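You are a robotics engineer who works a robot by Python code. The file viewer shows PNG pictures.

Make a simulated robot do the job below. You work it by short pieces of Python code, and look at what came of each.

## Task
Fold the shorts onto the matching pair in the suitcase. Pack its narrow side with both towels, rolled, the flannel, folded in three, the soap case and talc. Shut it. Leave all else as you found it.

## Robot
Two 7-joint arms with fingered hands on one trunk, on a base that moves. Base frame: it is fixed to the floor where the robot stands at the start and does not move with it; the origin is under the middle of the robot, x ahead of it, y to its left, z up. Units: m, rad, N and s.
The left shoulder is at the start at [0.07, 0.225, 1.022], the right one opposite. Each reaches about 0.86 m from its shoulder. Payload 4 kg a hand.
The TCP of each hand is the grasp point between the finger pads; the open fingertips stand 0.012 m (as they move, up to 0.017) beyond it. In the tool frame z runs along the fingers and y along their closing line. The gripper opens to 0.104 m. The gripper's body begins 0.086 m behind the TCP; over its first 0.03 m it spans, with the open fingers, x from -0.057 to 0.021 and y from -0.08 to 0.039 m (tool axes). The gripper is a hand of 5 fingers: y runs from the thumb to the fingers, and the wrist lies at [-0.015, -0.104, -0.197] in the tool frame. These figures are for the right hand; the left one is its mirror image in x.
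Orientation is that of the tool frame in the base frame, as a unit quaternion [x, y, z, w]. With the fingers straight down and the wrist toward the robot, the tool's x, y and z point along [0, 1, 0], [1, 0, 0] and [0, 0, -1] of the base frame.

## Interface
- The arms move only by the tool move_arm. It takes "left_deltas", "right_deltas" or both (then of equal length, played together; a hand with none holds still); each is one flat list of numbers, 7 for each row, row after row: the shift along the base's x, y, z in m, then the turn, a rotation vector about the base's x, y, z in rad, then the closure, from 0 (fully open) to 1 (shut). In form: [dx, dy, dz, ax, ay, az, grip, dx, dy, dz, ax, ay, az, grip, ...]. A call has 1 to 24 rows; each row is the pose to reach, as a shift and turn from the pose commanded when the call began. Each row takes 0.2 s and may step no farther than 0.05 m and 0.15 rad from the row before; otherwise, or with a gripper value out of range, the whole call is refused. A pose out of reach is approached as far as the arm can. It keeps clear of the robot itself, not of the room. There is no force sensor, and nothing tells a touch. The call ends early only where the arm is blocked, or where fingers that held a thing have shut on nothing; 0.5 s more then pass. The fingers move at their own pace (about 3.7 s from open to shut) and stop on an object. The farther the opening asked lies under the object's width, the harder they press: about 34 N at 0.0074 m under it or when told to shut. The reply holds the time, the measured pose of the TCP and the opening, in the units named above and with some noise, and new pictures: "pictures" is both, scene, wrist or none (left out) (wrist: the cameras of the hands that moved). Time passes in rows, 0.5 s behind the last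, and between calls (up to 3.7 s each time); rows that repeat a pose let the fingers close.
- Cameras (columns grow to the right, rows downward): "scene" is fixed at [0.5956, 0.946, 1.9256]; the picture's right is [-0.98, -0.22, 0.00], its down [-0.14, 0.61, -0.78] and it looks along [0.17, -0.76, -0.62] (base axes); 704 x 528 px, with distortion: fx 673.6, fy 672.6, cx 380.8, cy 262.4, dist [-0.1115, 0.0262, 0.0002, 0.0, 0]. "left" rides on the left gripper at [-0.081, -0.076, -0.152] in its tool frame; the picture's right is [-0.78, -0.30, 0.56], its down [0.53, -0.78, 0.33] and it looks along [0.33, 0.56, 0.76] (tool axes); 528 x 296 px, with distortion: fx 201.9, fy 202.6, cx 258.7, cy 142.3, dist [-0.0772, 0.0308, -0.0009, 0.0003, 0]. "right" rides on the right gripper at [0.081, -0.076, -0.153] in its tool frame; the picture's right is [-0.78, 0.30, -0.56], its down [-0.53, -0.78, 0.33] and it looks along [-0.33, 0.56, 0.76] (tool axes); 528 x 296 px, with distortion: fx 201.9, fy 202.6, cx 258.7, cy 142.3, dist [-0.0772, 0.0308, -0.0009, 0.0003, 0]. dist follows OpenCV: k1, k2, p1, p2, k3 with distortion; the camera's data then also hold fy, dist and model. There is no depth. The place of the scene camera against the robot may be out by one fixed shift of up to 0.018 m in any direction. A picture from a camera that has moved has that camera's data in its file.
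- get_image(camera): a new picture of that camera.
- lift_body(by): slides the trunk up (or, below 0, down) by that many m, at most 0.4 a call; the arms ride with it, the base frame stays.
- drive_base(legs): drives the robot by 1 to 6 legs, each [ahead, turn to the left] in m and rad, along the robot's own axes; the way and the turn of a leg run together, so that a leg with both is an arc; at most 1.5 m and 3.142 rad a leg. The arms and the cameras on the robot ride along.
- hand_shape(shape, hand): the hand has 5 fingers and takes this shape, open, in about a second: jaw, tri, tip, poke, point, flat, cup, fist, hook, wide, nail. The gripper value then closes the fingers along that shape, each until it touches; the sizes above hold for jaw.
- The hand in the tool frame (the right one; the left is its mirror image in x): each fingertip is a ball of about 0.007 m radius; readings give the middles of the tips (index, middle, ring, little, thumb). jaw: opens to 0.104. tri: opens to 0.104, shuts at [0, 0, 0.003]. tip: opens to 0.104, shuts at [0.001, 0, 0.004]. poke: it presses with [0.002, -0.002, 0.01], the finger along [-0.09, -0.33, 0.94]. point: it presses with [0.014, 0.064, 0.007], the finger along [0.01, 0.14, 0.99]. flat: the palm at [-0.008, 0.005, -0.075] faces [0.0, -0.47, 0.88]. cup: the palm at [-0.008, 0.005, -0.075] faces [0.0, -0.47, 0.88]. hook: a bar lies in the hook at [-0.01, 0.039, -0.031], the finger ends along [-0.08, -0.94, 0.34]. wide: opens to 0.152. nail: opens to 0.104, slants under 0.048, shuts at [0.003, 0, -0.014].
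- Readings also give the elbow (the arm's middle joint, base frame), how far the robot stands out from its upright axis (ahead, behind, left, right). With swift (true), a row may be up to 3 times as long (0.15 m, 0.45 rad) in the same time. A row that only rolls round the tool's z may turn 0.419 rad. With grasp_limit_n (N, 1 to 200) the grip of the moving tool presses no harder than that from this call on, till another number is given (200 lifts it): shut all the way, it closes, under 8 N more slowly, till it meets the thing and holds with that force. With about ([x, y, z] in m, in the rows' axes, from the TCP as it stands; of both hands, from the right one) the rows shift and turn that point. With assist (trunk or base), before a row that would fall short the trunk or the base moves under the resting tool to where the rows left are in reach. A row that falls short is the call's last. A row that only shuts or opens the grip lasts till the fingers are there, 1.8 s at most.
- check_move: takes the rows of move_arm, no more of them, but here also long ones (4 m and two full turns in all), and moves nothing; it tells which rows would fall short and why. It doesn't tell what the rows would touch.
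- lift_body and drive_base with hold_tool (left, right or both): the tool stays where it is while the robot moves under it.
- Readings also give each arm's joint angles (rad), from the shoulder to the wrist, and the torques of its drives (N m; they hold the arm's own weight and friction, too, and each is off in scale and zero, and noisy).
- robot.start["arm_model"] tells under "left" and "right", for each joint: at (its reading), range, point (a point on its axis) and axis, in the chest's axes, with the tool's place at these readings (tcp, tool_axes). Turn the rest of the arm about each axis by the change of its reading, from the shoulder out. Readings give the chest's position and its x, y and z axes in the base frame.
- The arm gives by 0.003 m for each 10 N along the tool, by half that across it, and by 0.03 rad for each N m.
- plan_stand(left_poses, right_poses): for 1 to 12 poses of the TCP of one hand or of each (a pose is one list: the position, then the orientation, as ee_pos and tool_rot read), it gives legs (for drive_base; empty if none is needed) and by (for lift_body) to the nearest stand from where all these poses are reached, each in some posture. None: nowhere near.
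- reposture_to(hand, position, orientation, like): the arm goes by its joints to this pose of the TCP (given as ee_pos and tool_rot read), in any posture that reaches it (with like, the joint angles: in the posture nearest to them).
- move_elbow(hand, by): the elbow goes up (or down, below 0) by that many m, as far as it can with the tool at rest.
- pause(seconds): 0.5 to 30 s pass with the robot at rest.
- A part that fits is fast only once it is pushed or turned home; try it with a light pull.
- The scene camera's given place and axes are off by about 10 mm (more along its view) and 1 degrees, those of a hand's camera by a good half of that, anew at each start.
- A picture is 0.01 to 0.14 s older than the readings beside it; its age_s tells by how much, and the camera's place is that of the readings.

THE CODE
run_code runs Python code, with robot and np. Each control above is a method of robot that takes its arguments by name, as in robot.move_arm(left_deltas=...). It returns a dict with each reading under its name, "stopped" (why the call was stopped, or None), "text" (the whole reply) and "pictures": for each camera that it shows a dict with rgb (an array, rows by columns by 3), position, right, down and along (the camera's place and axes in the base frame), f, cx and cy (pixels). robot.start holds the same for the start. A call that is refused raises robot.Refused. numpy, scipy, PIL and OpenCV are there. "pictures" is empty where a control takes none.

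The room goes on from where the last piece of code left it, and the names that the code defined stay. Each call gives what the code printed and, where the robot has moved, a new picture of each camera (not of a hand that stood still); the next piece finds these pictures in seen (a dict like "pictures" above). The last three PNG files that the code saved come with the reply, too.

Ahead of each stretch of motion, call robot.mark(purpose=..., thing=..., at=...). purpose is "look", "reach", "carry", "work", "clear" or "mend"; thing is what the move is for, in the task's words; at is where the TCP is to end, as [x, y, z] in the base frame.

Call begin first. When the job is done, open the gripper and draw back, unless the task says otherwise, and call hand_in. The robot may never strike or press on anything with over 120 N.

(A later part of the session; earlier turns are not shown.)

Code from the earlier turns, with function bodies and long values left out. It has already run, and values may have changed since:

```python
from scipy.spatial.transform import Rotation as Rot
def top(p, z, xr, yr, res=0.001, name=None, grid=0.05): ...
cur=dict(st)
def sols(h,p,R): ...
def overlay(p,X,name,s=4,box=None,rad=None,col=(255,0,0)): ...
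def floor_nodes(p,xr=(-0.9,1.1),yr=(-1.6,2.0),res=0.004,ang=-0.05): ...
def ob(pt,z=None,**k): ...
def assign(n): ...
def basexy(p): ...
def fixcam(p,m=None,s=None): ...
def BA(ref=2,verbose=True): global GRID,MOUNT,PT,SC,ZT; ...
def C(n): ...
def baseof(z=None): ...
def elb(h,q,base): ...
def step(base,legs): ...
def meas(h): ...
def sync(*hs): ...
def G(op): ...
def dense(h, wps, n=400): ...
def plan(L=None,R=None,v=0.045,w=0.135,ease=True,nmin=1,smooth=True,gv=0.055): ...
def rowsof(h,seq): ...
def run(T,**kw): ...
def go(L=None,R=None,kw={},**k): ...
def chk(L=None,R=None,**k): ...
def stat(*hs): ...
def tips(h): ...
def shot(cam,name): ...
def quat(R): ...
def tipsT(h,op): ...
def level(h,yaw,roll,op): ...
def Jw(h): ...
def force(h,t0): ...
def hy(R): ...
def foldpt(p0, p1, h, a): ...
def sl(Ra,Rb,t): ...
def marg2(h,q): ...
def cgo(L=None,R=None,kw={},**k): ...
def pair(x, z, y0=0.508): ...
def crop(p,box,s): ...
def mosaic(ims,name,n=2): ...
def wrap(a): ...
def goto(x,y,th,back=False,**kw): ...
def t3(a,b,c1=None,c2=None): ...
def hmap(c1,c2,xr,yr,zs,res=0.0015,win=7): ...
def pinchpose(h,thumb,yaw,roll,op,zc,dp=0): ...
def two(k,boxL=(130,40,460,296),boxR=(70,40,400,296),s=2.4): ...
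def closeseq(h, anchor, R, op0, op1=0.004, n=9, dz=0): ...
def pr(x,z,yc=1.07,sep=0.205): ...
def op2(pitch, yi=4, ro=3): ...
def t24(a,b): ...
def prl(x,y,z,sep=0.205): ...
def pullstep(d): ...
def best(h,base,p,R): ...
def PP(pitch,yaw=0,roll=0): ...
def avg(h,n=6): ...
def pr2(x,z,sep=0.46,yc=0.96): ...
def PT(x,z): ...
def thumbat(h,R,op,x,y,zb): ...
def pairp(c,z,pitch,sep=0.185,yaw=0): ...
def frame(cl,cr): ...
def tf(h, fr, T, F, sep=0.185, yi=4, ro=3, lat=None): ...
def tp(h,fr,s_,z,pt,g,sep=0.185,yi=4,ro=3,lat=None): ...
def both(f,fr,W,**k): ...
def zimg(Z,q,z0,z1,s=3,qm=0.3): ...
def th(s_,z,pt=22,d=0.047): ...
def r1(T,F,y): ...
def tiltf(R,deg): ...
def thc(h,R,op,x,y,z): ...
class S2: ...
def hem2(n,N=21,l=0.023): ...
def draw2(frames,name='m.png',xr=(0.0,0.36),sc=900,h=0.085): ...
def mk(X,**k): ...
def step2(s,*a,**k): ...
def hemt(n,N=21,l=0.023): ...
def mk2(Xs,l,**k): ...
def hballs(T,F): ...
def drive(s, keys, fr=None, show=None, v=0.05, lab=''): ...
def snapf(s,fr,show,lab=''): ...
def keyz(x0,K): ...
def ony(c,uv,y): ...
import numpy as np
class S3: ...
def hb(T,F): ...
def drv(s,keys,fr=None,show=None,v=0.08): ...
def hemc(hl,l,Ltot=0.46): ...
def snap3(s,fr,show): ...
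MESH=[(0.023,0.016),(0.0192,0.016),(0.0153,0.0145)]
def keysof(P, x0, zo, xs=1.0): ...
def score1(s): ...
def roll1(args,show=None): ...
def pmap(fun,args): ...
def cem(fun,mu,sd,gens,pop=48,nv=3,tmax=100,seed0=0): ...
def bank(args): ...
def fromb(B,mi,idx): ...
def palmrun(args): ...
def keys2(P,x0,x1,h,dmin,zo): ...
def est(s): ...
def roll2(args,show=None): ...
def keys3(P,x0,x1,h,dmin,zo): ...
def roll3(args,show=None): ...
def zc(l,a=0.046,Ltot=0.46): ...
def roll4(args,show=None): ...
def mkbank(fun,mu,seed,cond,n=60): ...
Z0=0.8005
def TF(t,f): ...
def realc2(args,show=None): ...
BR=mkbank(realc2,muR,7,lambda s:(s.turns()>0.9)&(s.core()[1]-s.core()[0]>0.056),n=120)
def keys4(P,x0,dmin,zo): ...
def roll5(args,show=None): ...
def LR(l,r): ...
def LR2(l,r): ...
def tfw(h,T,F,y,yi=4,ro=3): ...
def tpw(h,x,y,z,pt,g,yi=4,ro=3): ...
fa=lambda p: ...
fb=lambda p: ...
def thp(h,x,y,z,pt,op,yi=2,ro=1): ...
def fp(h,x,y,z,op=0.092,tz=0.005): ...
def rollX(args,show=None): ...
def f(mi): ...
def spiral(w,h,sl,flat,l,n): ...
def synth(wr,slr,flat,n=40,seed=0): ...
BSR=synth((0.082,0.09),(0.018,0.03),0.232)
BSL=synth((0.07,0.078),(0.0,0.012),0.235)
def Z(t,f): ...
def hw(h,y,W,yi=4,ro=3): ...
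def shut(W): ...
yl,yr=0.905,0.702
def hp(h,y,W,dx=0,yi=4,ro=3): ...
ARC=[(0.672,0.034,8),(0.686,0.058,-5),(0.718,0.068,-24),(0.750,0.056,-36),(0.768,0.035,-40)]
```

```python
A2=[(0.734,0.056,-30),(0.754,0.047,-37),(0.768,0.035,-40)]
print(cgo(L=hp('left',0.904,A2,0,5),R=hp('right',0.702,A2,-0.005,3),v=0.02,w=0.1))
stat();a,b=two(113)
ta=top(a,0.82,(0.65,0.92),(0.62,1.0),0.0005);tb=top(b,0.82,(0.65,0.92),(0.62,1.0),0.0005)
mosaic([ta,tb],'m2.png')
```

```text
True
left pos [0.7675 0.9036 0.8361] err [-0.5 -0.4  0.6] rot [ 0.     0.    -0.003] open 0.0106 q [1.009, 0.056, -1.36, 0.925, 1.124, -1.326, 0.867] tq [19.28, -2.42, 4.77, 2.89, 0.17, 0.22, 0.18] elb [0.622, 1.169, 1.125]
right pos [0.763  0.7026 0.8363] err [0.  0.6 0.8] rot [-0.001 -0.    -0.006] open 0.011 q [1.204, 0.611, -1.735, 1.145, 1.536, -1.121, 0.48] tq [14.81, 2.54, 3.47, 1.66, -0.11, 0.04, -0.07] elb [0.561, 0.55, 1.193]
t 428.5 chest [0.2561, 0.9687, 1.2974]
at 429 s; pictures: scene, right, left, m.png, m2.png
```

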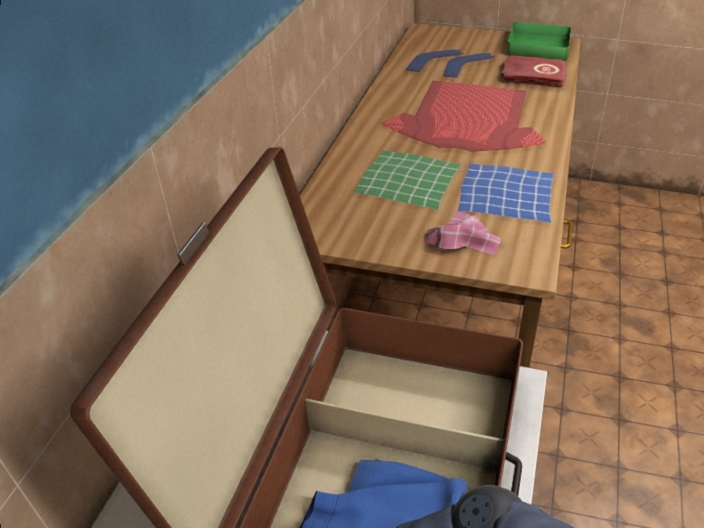

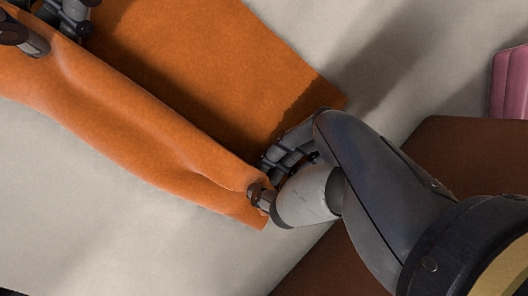

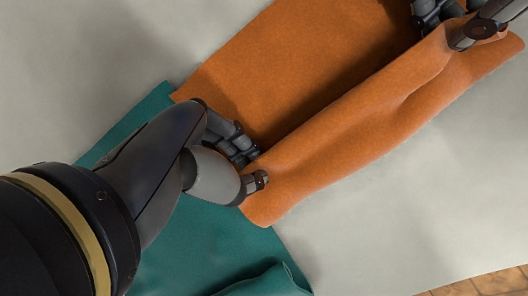

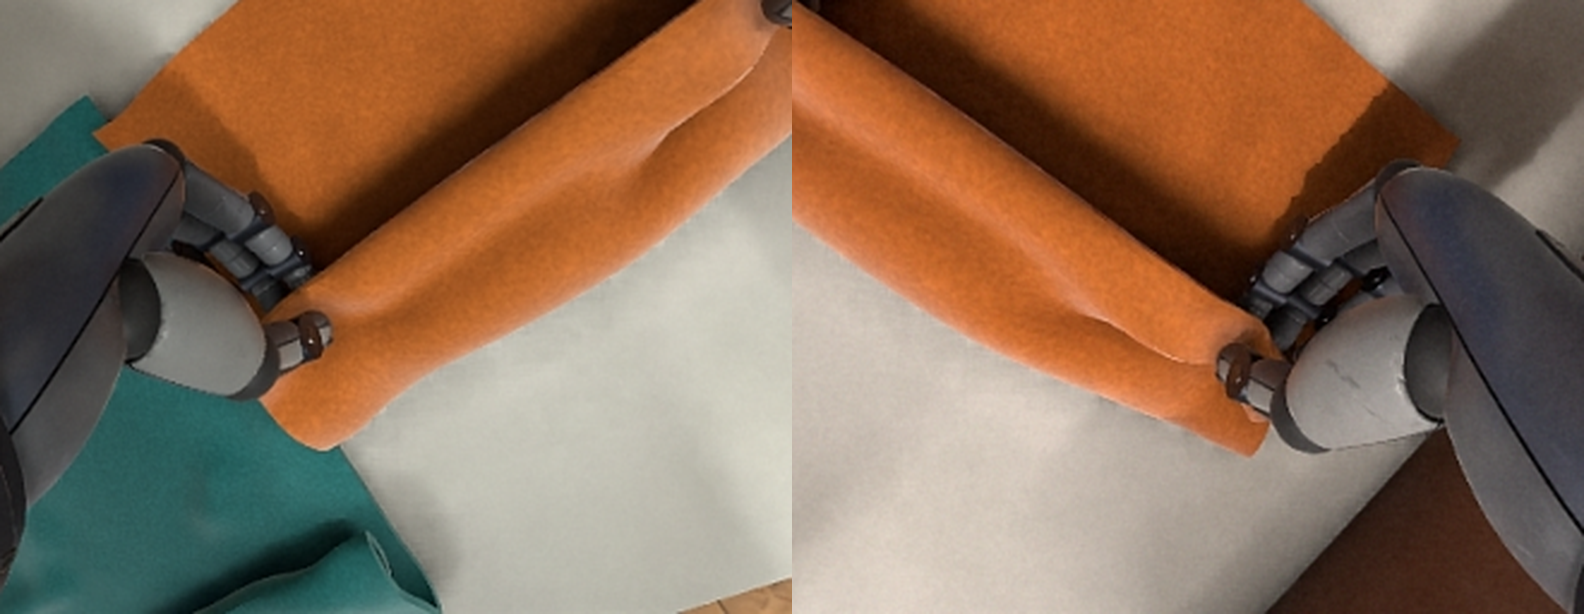

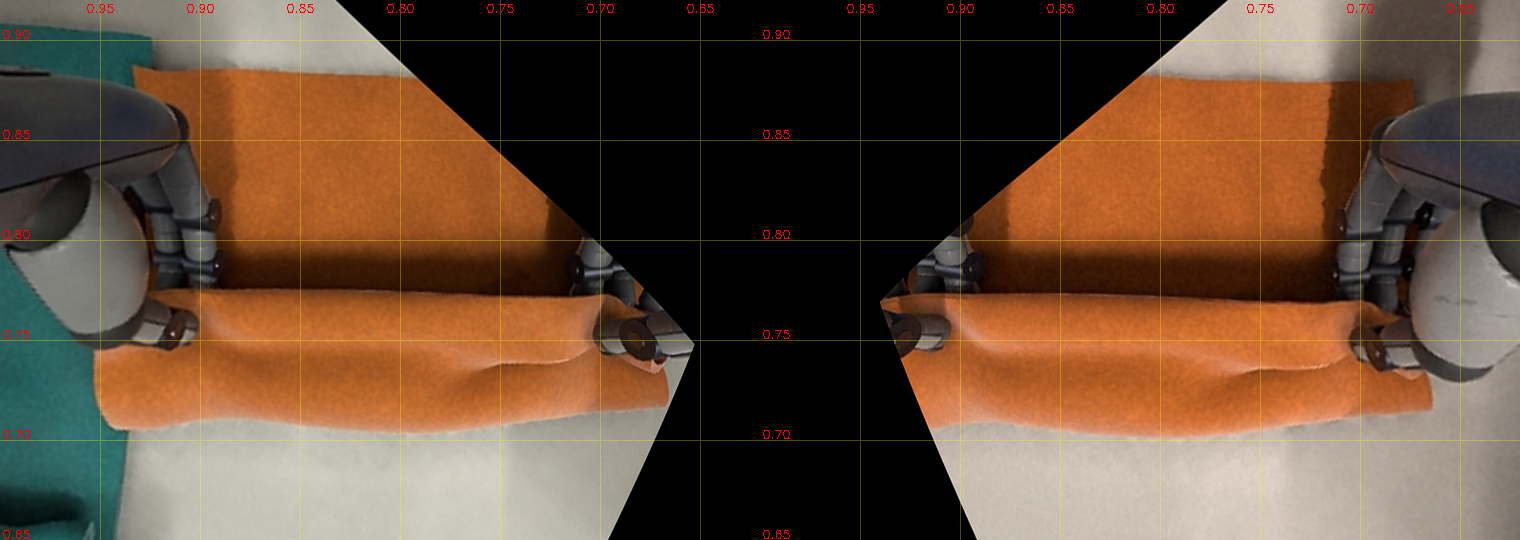

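```python
def sh(W,dx): return [((t[0]+dx,t[1]),(f[0]+dx,f[1])) for t,f in W]
REL=[((0.762,0.036),(0.797,0.022)),((0.768,0.032),(0.820,0.028)),((0.772,0.055),(0.832,0.060)),((0.735,0.072),(0.797,0.084)),((0.688,0.064),(0.752,0.078))]
print(cgo(L=hw('left',0.904,REL,5),R=hw('right',0.702,sh(REL,-0.003),3),v=0.025,w=0.12))
a,b=two(114)
ta=top(a,0.815,(0.65,0.95),(0.62,1.0),0.00055);tb=top(b,0.815,(0.65,0.95),(0.62,1.0),0.00055)
mosaic([ta,tb],'m2.png')
```

```text
True
at 432 s; pictures: scene, right, left, m.png, m2.png
```

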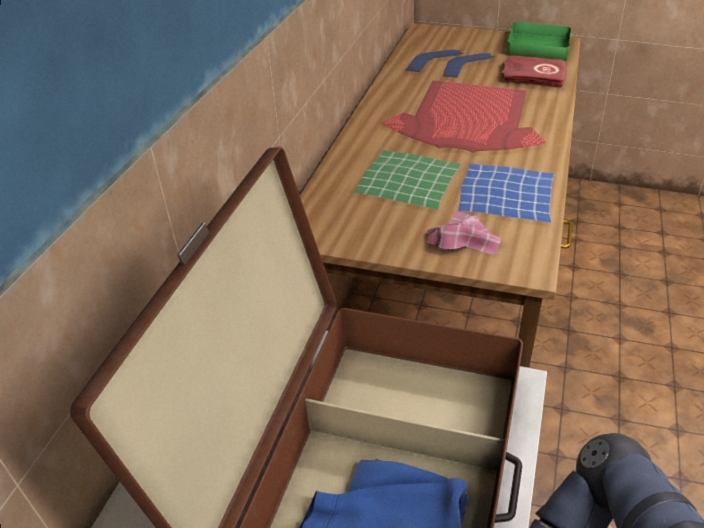

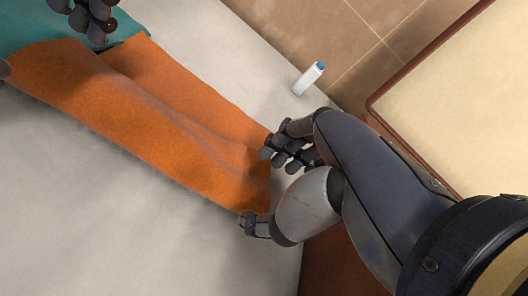

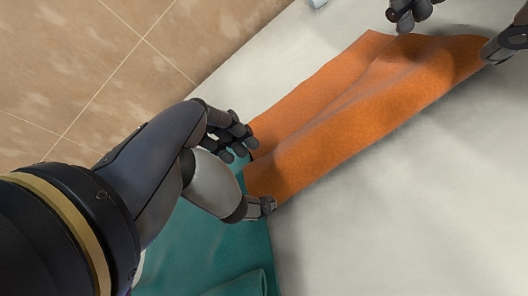

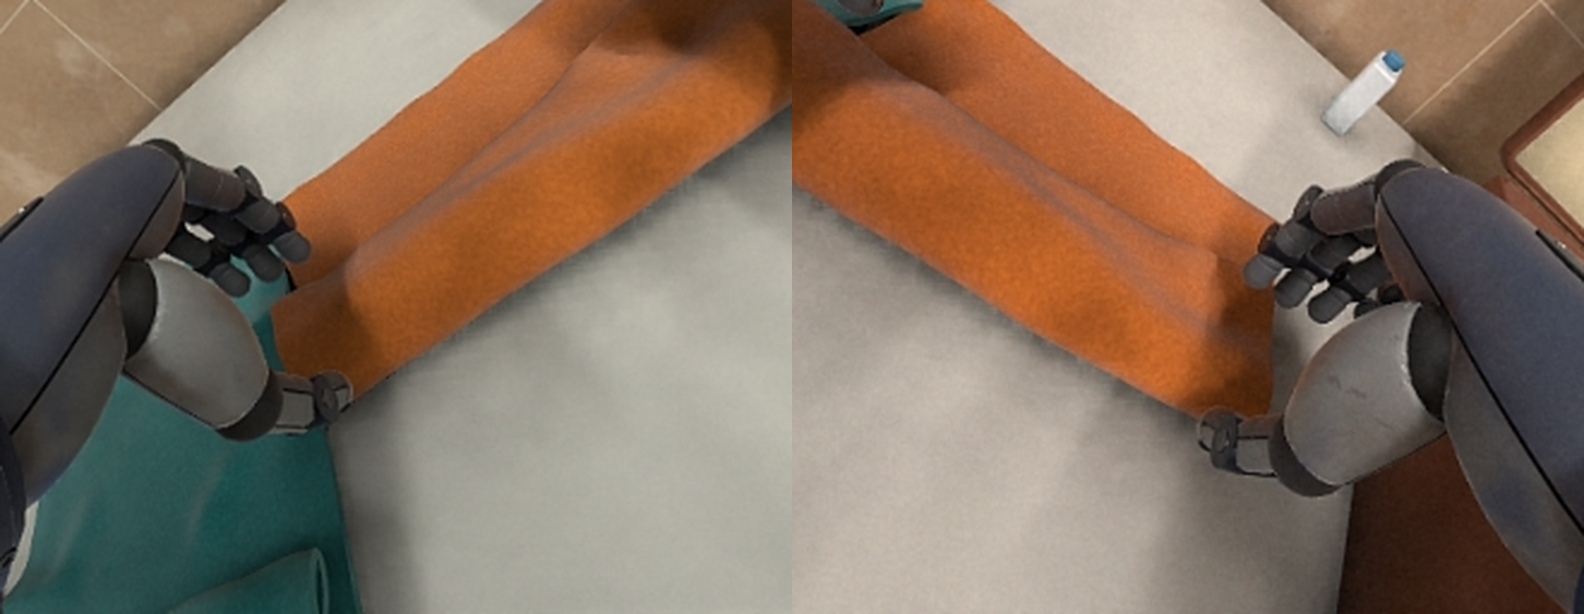

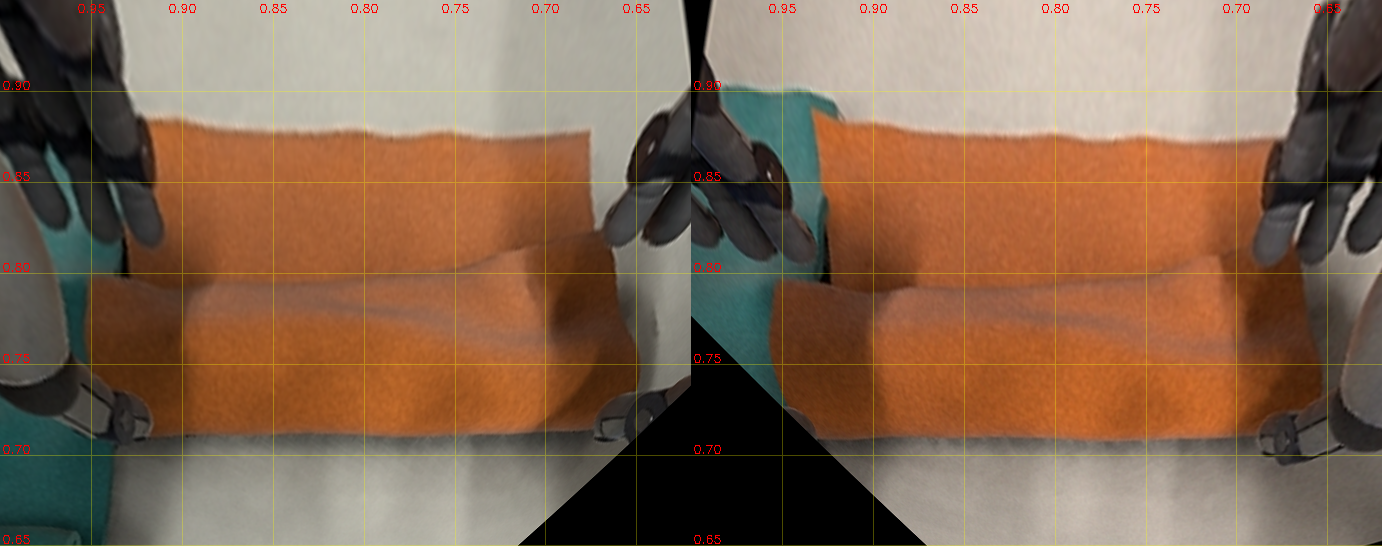

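```python
def pose7(w): return [float(v) for v in (*w[0],*Rot.from_matrix(w[1]).as_quat())]
Ls=[tpw('left',0.85,0.904,0.835,-40,1),tpw('left',0.80,0.904,0.87,-24,1),tpw('left',0.88,1.19,0.835,-40,1),tpw('left',0.61,1.19,0.82,14,1)]
Rs=[tpw('right',0.85,0.702,0.835,-40,1),tpw('right',0.88,0.985,0.835,-40,1),tpw('right',0.61,0.985,0.82,14,1)]
print(robot.plan_stand(left_poses=[pose7(w) for w in Ls],right_poses=[pose7(w) for w in Rs])['text'])
print(robot.plan_stand(left_poses=[pose7(w) for w in Ls[:2]],right_poses=[pose7(w) for w in Rs[:1]])['text'])
for x in(0.80,0.82,0.85):
    chk(L=[tpw('left',x-0.05,0.904,0.87,-24,1),tpw('left',x,0.904,0.835,-40,1)],R=[tpw('right',x-0.05,0.702,0.87,-24,1),tpw('right',x,0.702,0.835,-40,1)])
print({k:v for k,v in cur.items() if 'out' in k or 'base' in k})
```

```text
legs: [[0.225, 0.0]]
by: 0.0
legs: [[0.0, -0.464], [0.1677, 0.0], [0.0, 0.464]]
by: 0.0
13 rows: every row is in reach
left fingertips at the last pose, as now bent (base frame): [[0.821, 0.895, 0.812], [0.821, 0.912, 0.811], [0.825, 0.929, 0.812], [0.835, 0.944, 0.818], [0.772, 0.906, 0.854]]
right fingertips at the last pose, as now bent (base frame): [[0.821, 0.711, 0.812], [0.822, 0.694, 0.81], [0.825, 0.677, 0.811], [0.835, 0.661, 0.818], [0.772, 0.7, 0.854]]
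13 rows: every row is in reach
left fingertips at the last pose, as now bent (base frame): [[0.841, 0.895, 0.812], [0.841, 0.912, 0.811], [0.845, 0.929, 0.812], [0.855, 0.944, 0.818], [0.792, 0.906, 0.854]]
right fingertips at the last pose, as now bent (base frame): [[0.841, 0.711, 0.812], [0.842, 0.694, 0.81], [0.845, 0.677, 0.811], [0.855, 0.661, 0.818], [0.792, 0.7, 0.854]]
13 rows: left hand would fall short: row 13 (row 13: the arm is stretched; short by 0.011 m and 0.035 rad; the last pose is in reach with the trunk moved by -0.05 m; with assist the robot looks for a place from which the rows are in reach)
left fingertips at the last pose, as now bent (base frame): [[0.871, 0.895, 0.812], [0.871, 0.912, 0.811], [0.875, 0.929, 0.812], [0.885, 0.944, 0.818], [0.822, 0.906, 0.854]]
right fingertips at the last pose, as now bent (base frame): [[0.871, 0.711, 0.812], [0.872, 0.694, 0.81], [0.875, 0.677, 0.811], [0.885, 0.661, 0.818], [0.822, 0.7, 0.854]]
{'stands out': [0.54, 0.27, 0.35, 0.58], "left joints allow a turn about the tool's z of": [1.745, -1.047], "right joints allow a turn about the tool's z of": [2.094, -5.585], 'left hand out of reach, approached as far as the arm can': "row 4 (row 4: the arm would meet the robot's body; short by 0.007 m and 0.0 rad)", 'right hand out of reach, approached as far as the arm can': 'row 5 (row 5: joint 4 at its end (1 is at the shoulder); short by 0.015 m and 0.0 rad)'}
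at 432 s; pictures: scene
```

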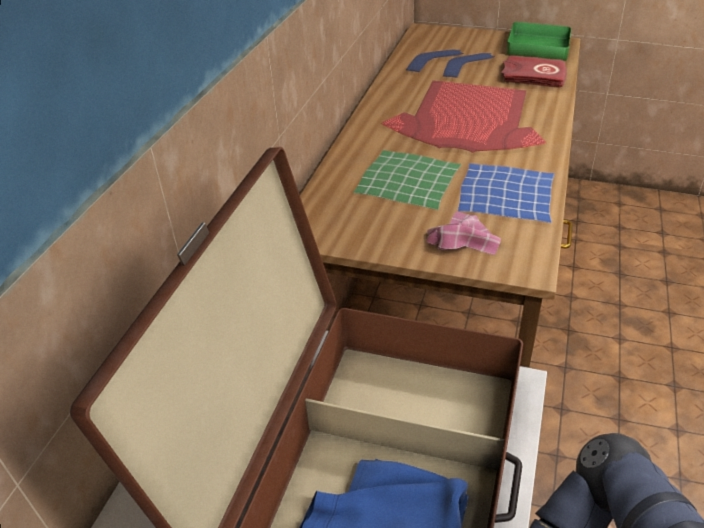

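```python
robot.mark(purpose='work',thing='orange towel',at=[0.737,0.904,0.825])
yl,yr=0.904,0.702
print(cgo(L=hw('left',yl,[((0.691,0.032),(0.754,0.05)),((0.694,0.006),(0.754,0.0235))],4),R=hw('right',yr,[((0.691,0.032),(0.750,0.05)),((0.694,0.006),(0.750,0.0235))],4),v=0.025))
print(tips('left').round(4),tips('right').round(4))
print(cgo(L=shut(hw('left',yl,[((0.718,0.0058),(0.754,0.0225)),((0.723,0.015),(0.753,0.0245))],4)),R=shut(hw('right',yr,[((0.716,0.0058),(0.750,0.0225)),((0.720,0.015),(0.749,0.0245))],4)),gv=0.04,kw=dict(grasp_limit_n=10)))
stat();print(tips('left').round(4),tips('right').round(4));a,b=two(115)
```

```text
True
[[0.7526 0.8924 0.8276]
 [0.7534 0.9096 0.8272]
 [0.7543 0.927  0.8305]
 [0.7542 0.9419 0.8426]
 [0.6918 0.9034 0.8092]] [[0.7496 0.7129 0.8273]
 [0.7513 0.696  0.8262]
 [0.7505 0.6785 0.83  ]
 [0.7505 0.6629 0.8417]
 [0.6937 0.7029 0.8086]]
True
left pos [0.7362 0.9014 0.8257] err [-0.6 -1.6  2.3] rot [-0.001 -0.005 -0.006] open 0.0248 q [0.827, 0.229, -1.784, 1.614, -0.227, -1.398, 1.824] tq [11.86, -1.18, 4.44, 2.74, -0.06, -0.41, 0.08] elb [0.581, 1.229, 1.073]
right pos [0.7326 0.7034 0.8242] err [-0.7  0.5  0.8] rot [-0.002 -0.001  0.001] open 0.0194 q [0.656, 1.005, -1.546, 1.84, -0.478, -0.744, 1.815] tq [6.91, 8.78, 3.12, 3.79, -0.31, -0.81, -0.07] elb [0.412, 0.465, 1.144]
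t 436.0 chest [0.2559, 0.9688, 1.2969]
[[0.7537 0.8936 0.8291]
 [0.7567 0.9106 0.8299]
 [0.7547 0.9277 0.8304]
 [0.753  0.9439 0.842 ]
 [0.7274 0.9    0.8205]] [[0.7478 0.7103 0.8276]
 [0.7493 0.6934 0.8271]
 [0.7473 0.6775 0.8283]
 [0.7445 0.6616 0.8394]
 [0.7237 0.7051 0.82  ]]
at 436 s; pictures: scene, right, left, m.png
```

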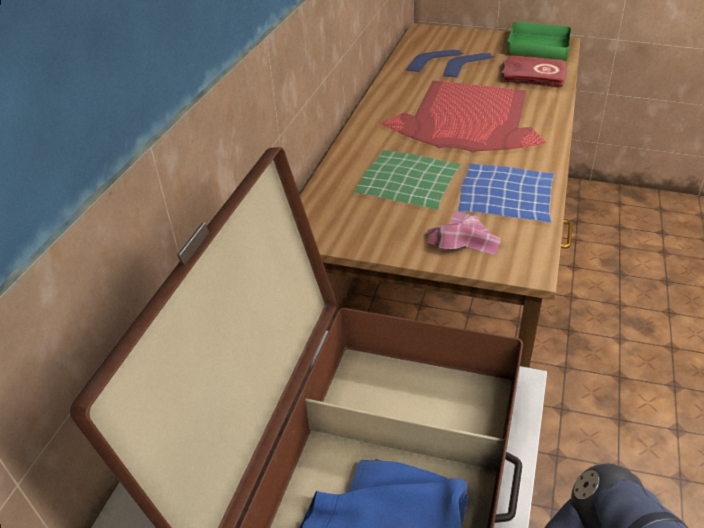

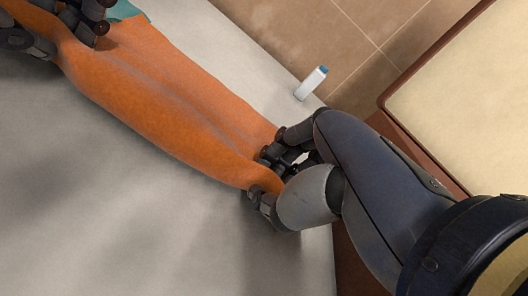

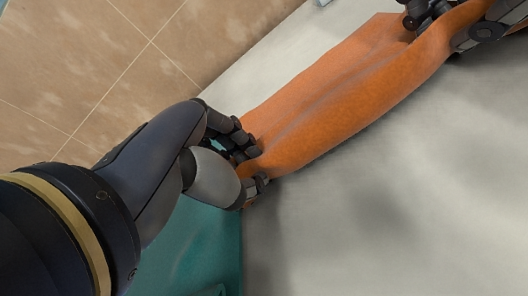

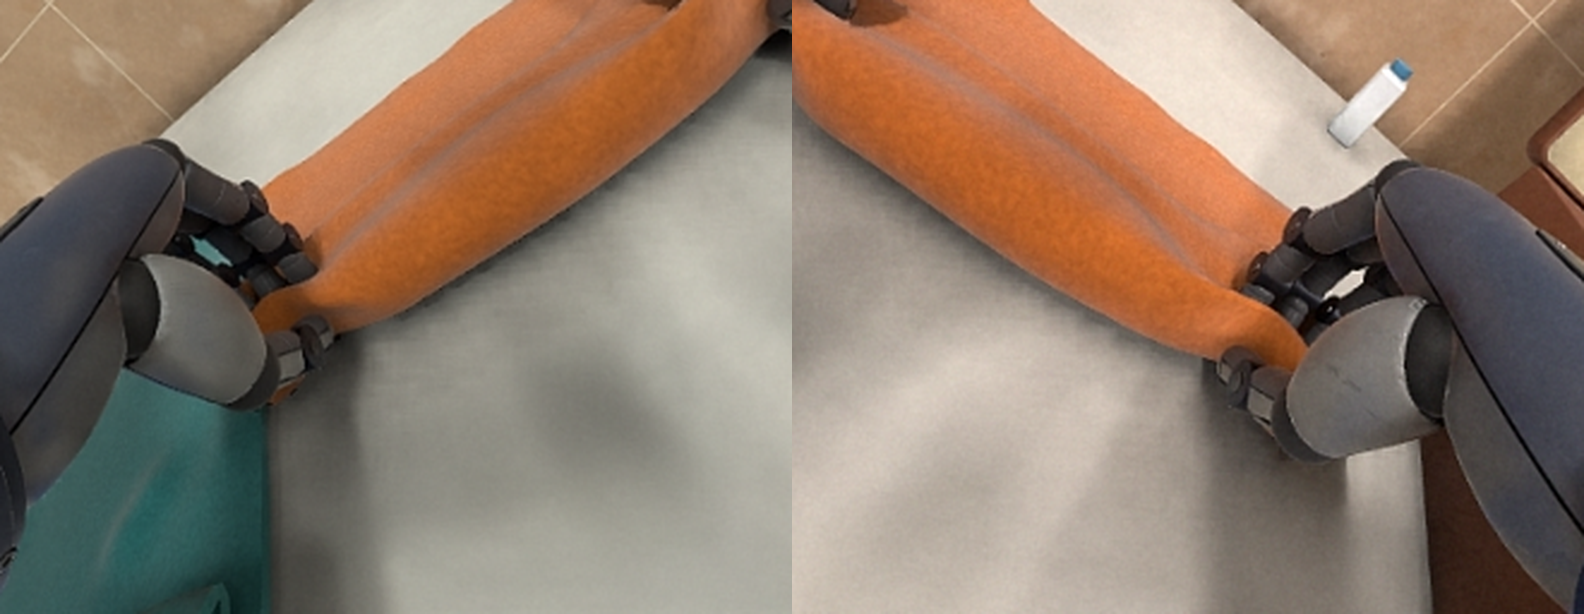

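```python
ARC=[(0.712,0.034,12),(0.724,0.060,-4),(0.758,0.070,-23),(0.785,0.060,-31),(0.803,0.050,-37),(0.816,0.039,-40)]
robot.mark(purpose='work',thing='orange towel',at=[0.816,0.903,0.84])
print(cgo(L=hp('left',0.903,ARC,0,4),R=hp('right',0.703,ARC,-0.003,3),v=0.02,w=0.1))
stat();a,b=two(116)
ta=top(a,0.82,(0.68,0.95),(0.62,1.0),0.0005);tb=top(b,0.82,(0.68,0.95),(0.62,1.0),0.0005)
mosaic([ta,tb],'m2.png')
```

```text
True
left pos [0.8148 0.902  0.8405] err [-1.2 -1.   1. ] rot [-0.002  0.002 -0.004] open 0.0162 q [1.1, -0.113, -1.377, 0.513, 1.232, -1.272, 0.653] tq [20.9, -2.25, 3.0, 2.46, 0.06, 0.14, 0.2] elb [0.628, 1.113, 1.153]
right pos [0.812  0.7037 0.84  ] err [-1.   0.7  0.5] rot [-0.002 -0.002 -0.003] open 0.0123 q [1.196, 0.45, -1.669, 0.827, 1.583, -1.18, 0.304] tq [16.74, 0.92, 3.02, 0.64, -0.18, -0.06, -0.11] elb [0.587, 0.596, 1.184]
t 439.3 chest [0.2561, 0.9688, 1.2977]
at 439 s; pictures: scene, right, left, m.png, m2.png
```

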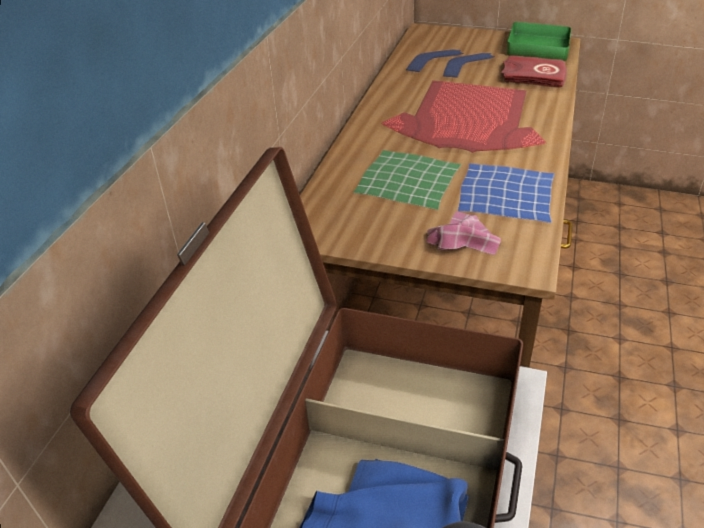

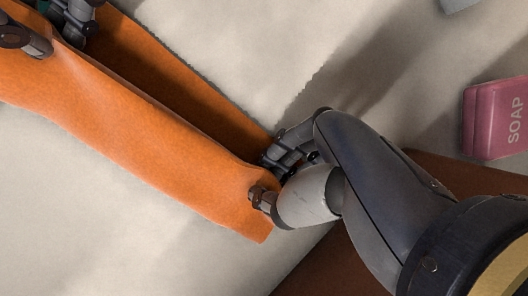

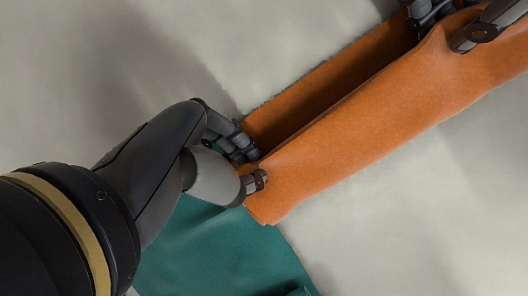

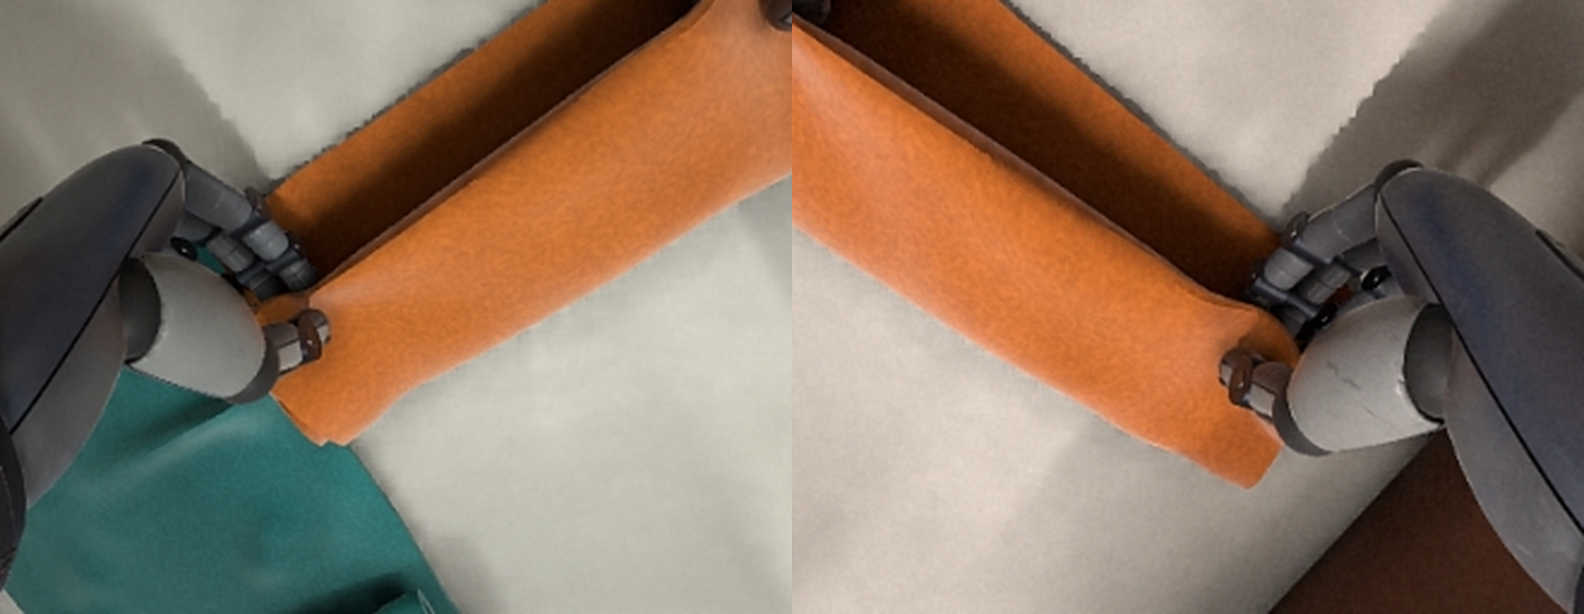

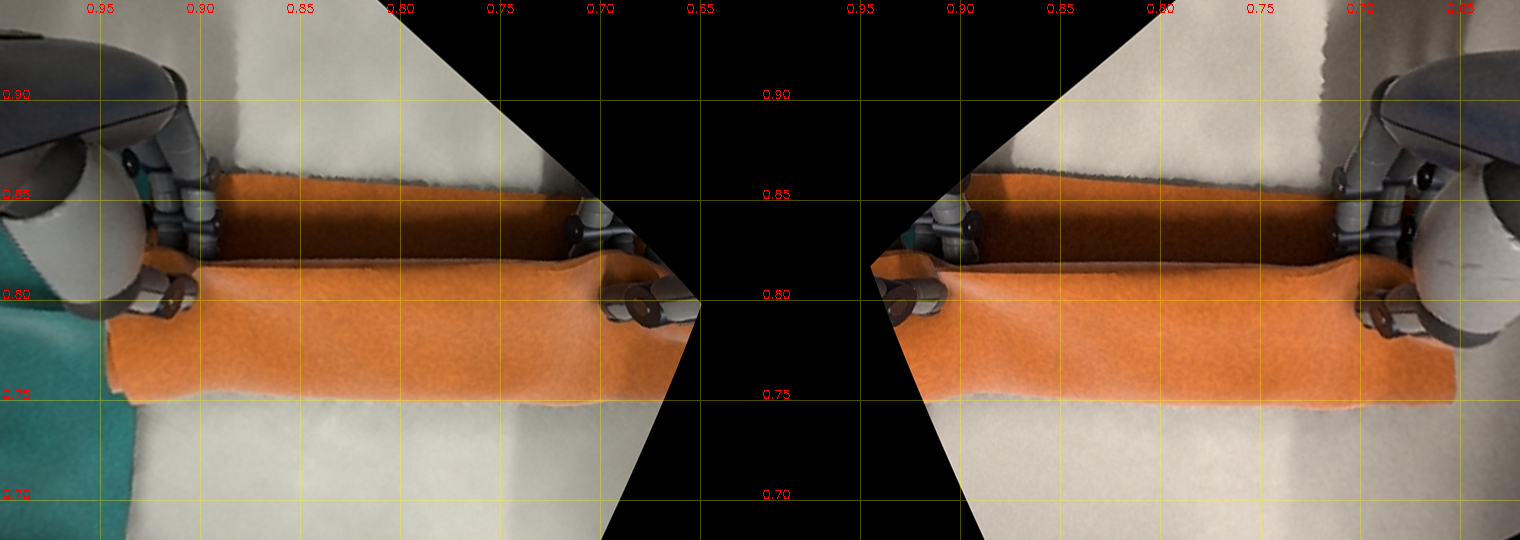

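```python
REL=[((0.810,0.040),(0.846,0.025)),((0.814,0.036),(0.866,0.031)),((0.816,0.062),(0.876,0.067))]
robot.mark(purpose='clear',thing='orange towel',at=[0.845,0.903,0.868])
print(cgo(L=hw('left',0.903,REL,4),R=hw('right',0.703,sh(REL,-0.002),3),v=0.025,w=0.12))
a,b=two(117)
robot.mark(purpose='reach',thing='teal towel',at=[0.612,1.205,0.868])
print(cgo(L=[tfw('left',*Z((0.77,0.085),(0.832,0.093)),0.97,4,3),tfw('left',*Z((0.578,0.06),(0.640,0.074)),1.203,2,3)],R=[tfw('right',*Z((0.77,0.085),(0.832,0.093)),0.765,4,3),tfw('right',*Z((0.575,0.06),(0.637,0.074)),0.993,4,3)],v=0.045))
stat();a,b=two(118,(100,0,528,296),(0,0,428,296),2.0)
ta=top(a,0.812,(0.52,0.97),(0.85,1.32),0.0007);tb=top(b,0.812,(0.52,0.97),(0.85,1.32),0.0007)
mosaic([ta,tb],'m2.png')
```

```text
True
True
left pos [0.6073 1.2017 0.8717] err [-0.9 -0.3  1. ] rot [ 0.002  0.005 -0.006] open 0.0482 q [0.738, 1.26, -1.922, 2.334, -0.531, -1.15, 1.957] tq [4.43, 3.97, 3.42, 4.22, -0.52, -0.22, 0.17] elb [0.436, 1.492, 1.205]
right pos [0.6042 0.9955 0.8703] err [-0.9  0.4 -0.4] rot [ 0.002  0.002 -0.   ] open 0.0482 q [0.684, 0.276, -1.778, 2.025, -0.272, -1.655, 1.655] tq [8.42, -3.0, 3.18, 6.95, -1.05, -0.1, -0.01] elb [0.507, 0.656, 1.045]
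t 444.3 chest [0.2566, 0.969, 1.2978]
at 444 s; pictures: scene, right, left, m.png, m2.png
```

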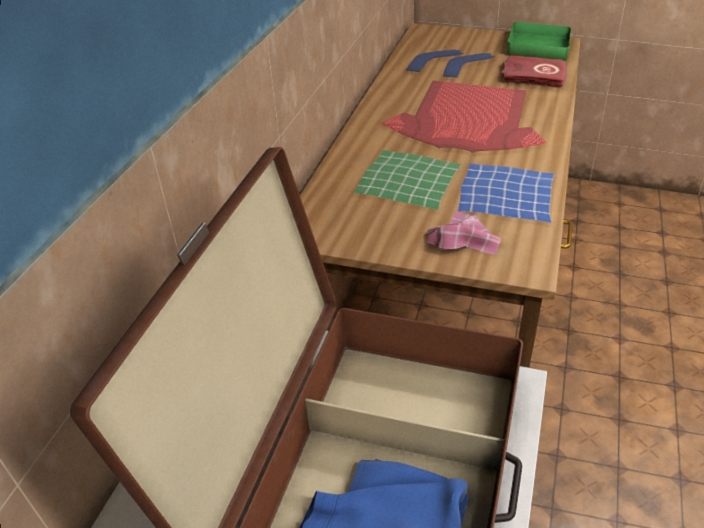

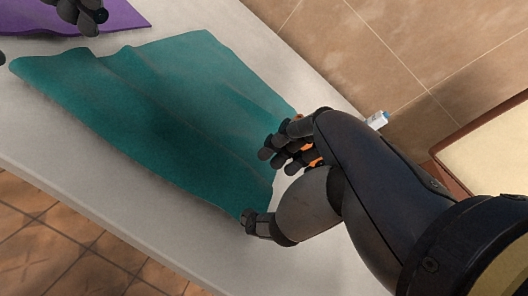

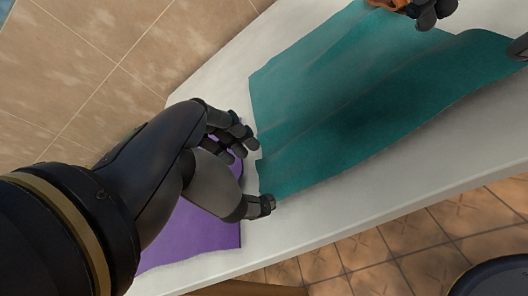

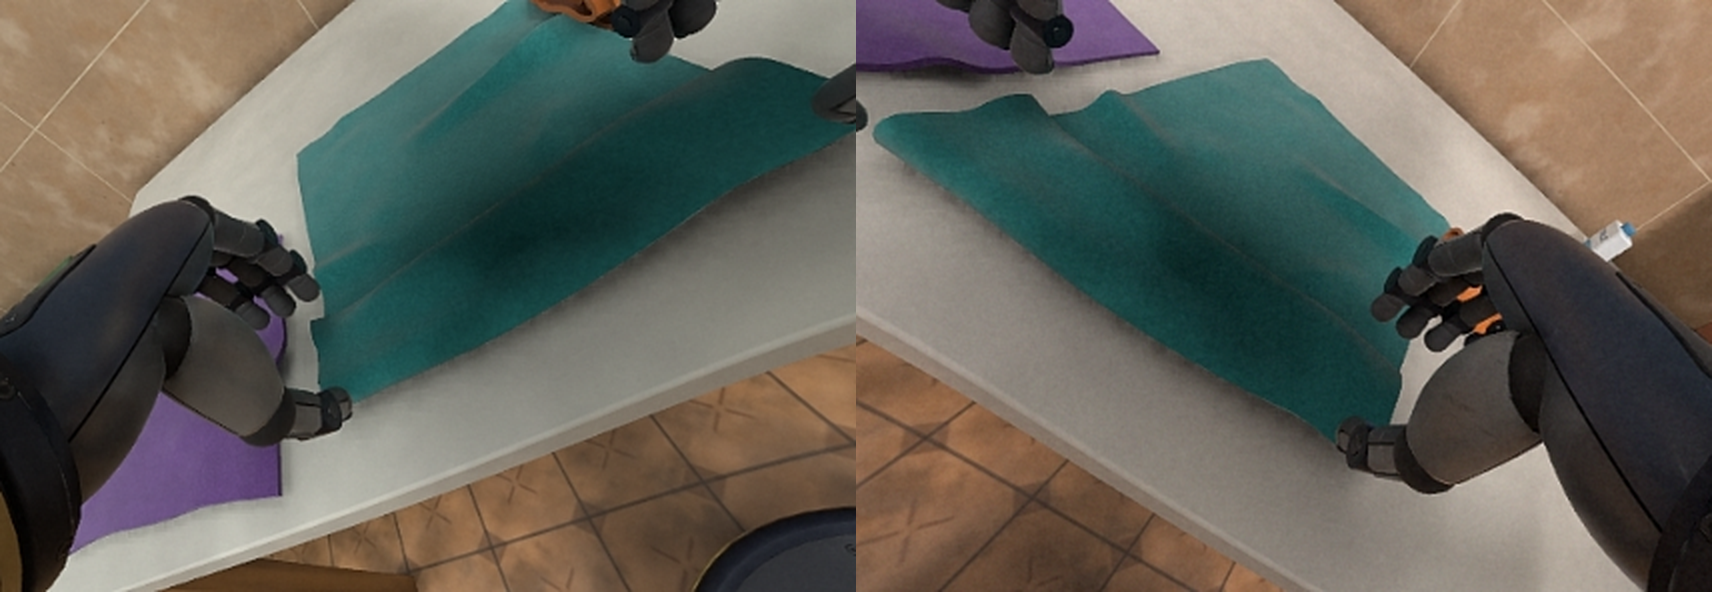

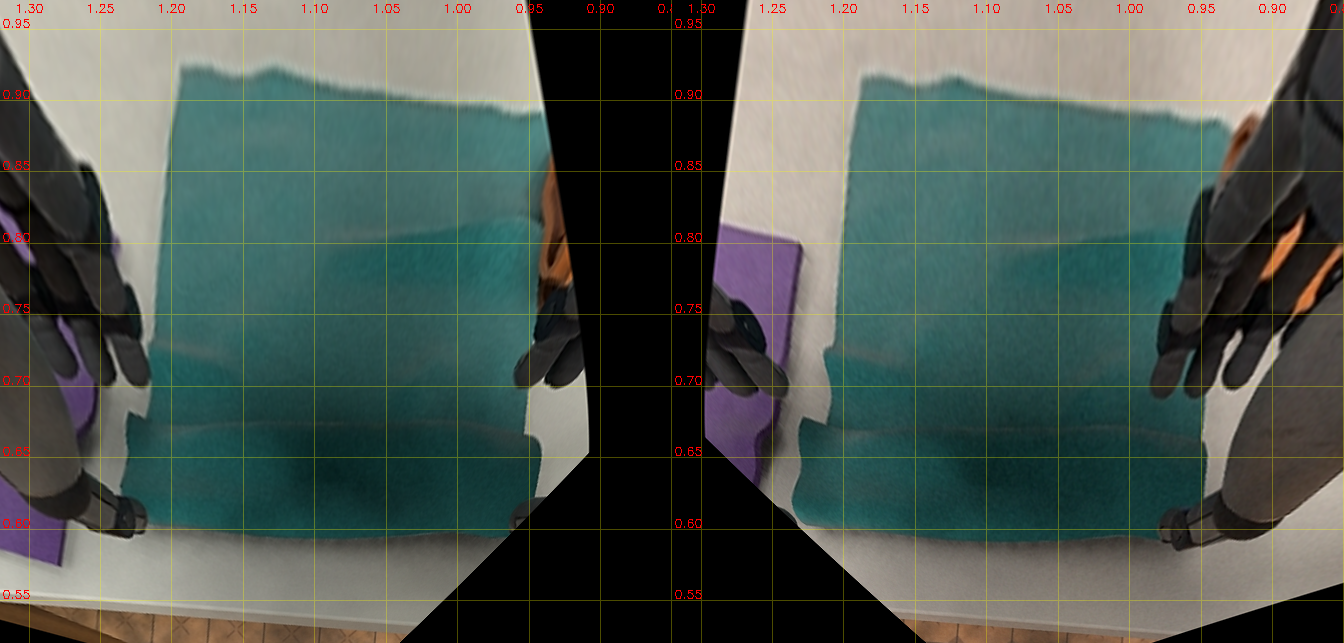

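```python
mosaic([crop(C('L117'),(130,40,460,296),2.4),crop(C('R117'),(70,40,400,296),2.4)],'z6.png')
fr=frame(np.array([0.603,1.192]),np.array([0.593,0.986]));print(fr);K=dict(sep=0.206,yi=3,ro=3)
robot.mark(purpose='work',thing='teal towel',at=[0.63,1.19,0.82])
ok=cgo(**both(tf,fr,[TF((-0.019,0.028),(0.042,0.04)),TF((-0.016,0.0060),(0.042,0.0170))],**K),v=0.025)
print(ok,tips('left').round(4),tips('right').round(4))
if ok:
    W=both(tf,fr,[TF((0.008,0.0058),(0.042,0.0155)),TF((0.012,0.013),(0.041,0.0175))],**K)
    print(cgo(L=shut(W['L']),R=shut(W['R']),gv=0.04,kw=dict(grasp_limit_n=10)))
    stat();a,b=two(119)
```

```text
(array([0.598, 1.089]), np.float64(-2.7791668640720832))
True [[0.6431 1.1803 0.8205]
 [0.6449 1.1973 0.82  ]
 [0.6471 1.2135 0.8217]
 [0.6476 1.2289 0.8344]
 [0.5879 1.1916 0.8094]] [[0.6335 0.9941 0.8197]
 [0.6329 0.9764 0.8195]
 [0.6354 0.9598 0.8224]
 [0.6337 0.9439 0.8344]
 [0.5768 0.9867 0.8087]]
True
left pos [0.6285 1.1891 0.8206] err [-0.3 -0.9  1.6] rot [-0.003 -0.001 -0.005] open 0.0158 q [0.747, 1.14, -1.92, 2.14, -0.497, -1.026, 1.972] tq [5.57, 4.14, 3.03, 3.3, -0.12, -0.21, 0.09] elb [0.46, 1.474, 1.18]
right pos [0.6185 0.9867 0.8206] err [-0.3  1.2  1.6] rot [ 0.003 -0.006  0.002] open 0.0152 q [0.651, 0.278, -1.777, 1.868, -0.265, -1.546, 1.738] tq [7.0, -1.78, 1.99, 5.6, -0.19, -0.53, -0.11] elb [0.499, 0.656, 1.039]
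t 448.5 chest [0.2561, 0.9689, 1.298]
at 449 s; pictures: scene, right, left, z6.png, m.png
```

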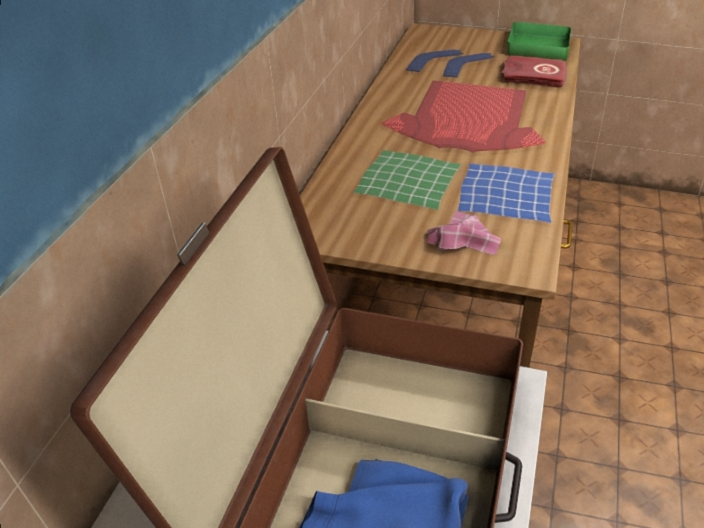

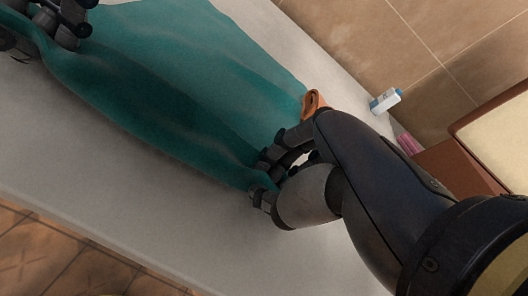

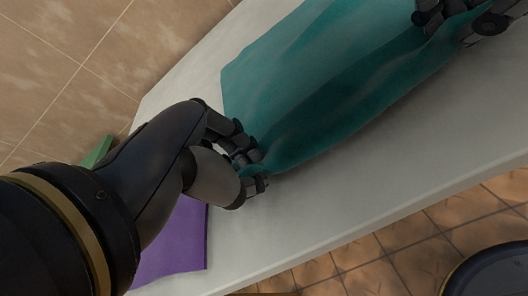

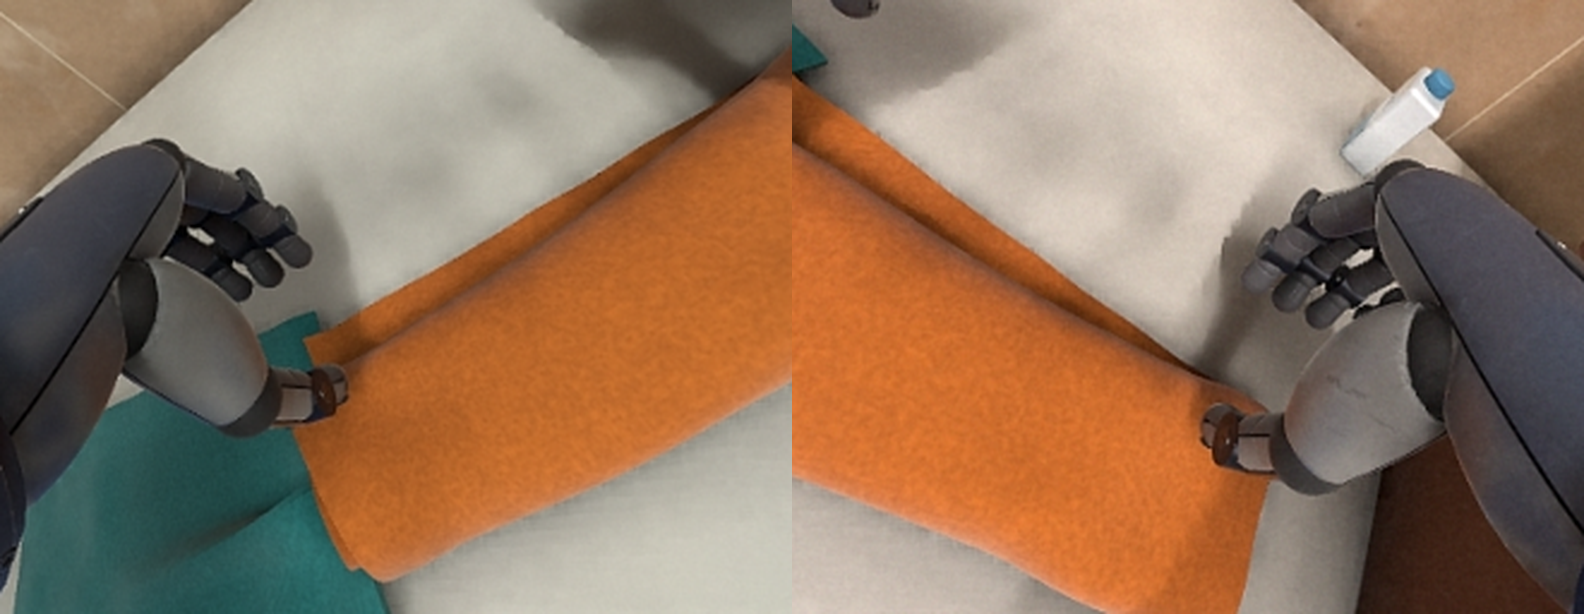

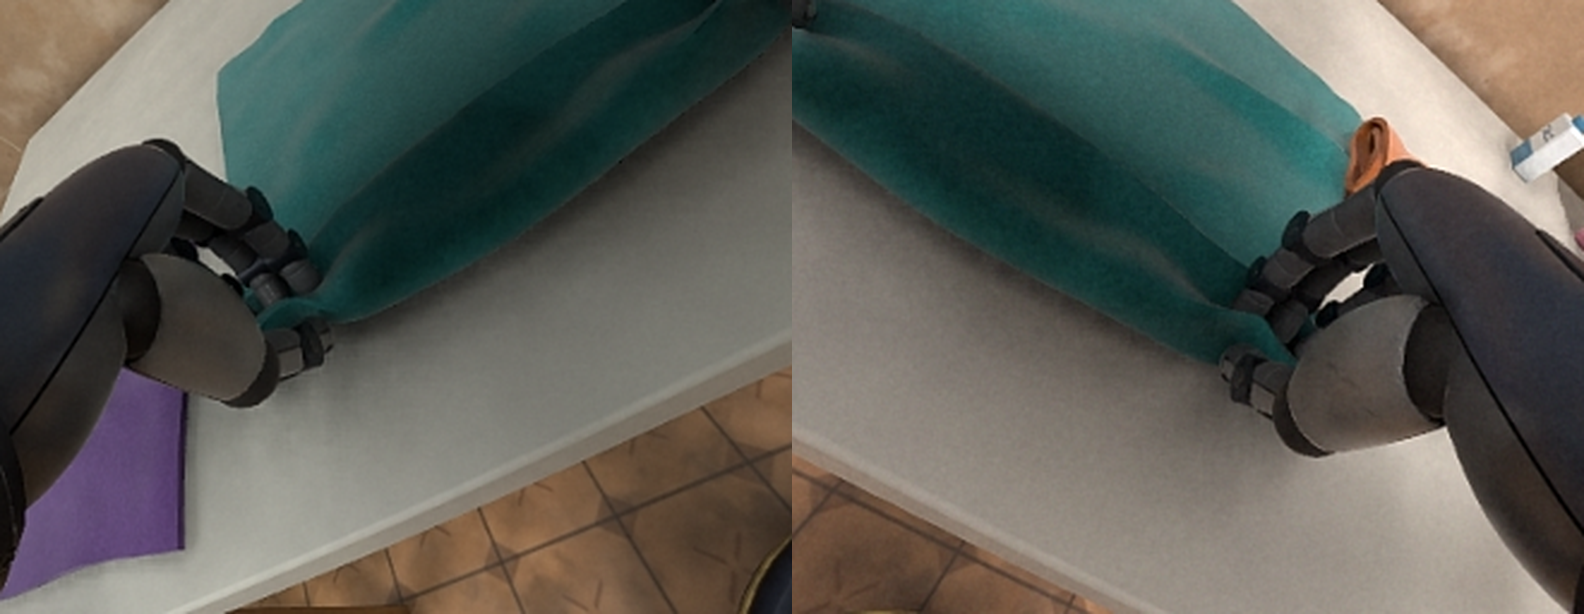

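```python
fr2=(fr[0]+[-0.02,0.001],-3.2);K2=dict(sep=0.208,yi=3,ro=3)
robot.mark(purpose='work',thing='teal towel',at=[0.685,1.188,0.832])
print(cgo(**both(tp,fr2,[(s,Z0+z,p,1) for s,z,p in[(0.026,0.027,8),(0.036,0.052,-4),(0.062,0.060,-23),(0.084,0.047,-33),(0.103,0.031,-40)]],**K2),v=0.02,w=0.1))
stat();a,b=two(120)
ta=top(a,0.82,(0.58,0.85),(0.9,1.28),0.0005);tb=top(b,0.82,(0.58,0.85),(0.9,1.28),0.0005)
mosaic([ta,tb],'m2.png')
```

```text
True
left pos [0.6859 1.1871 0.8318] err [-0.7 -1.   0.3] rot [-0.002  0.006 -0.002] open 0.0141 q [1.244, 0.871, -1.909, 1.632, 1.395, -0.99, 0.822] tq [14.8, 0.68, 5.85, 2.01, 0.17, 0.08, 0.18] elb [0.5691, 1.415, 1.218]
right pos [0.6751 0.9809 0.832 ] err [0.1 0.5 0.5] rot [ 0.003 -0.001 -0.006] open 0.0045 q [0.82, 0.173, -1.297, 1.37, 0.911, -1.475, 1.093] tq [12.57, -2.75, 3.57, 6.07, -0.14, -0.2, 0.0] elb [0.552, 0.686, 1.078]
t 451.4 chest [0.2566, 0.969, 1.2974]
at 451 s; pictures: scene, right, left, m.png, m2.png
```

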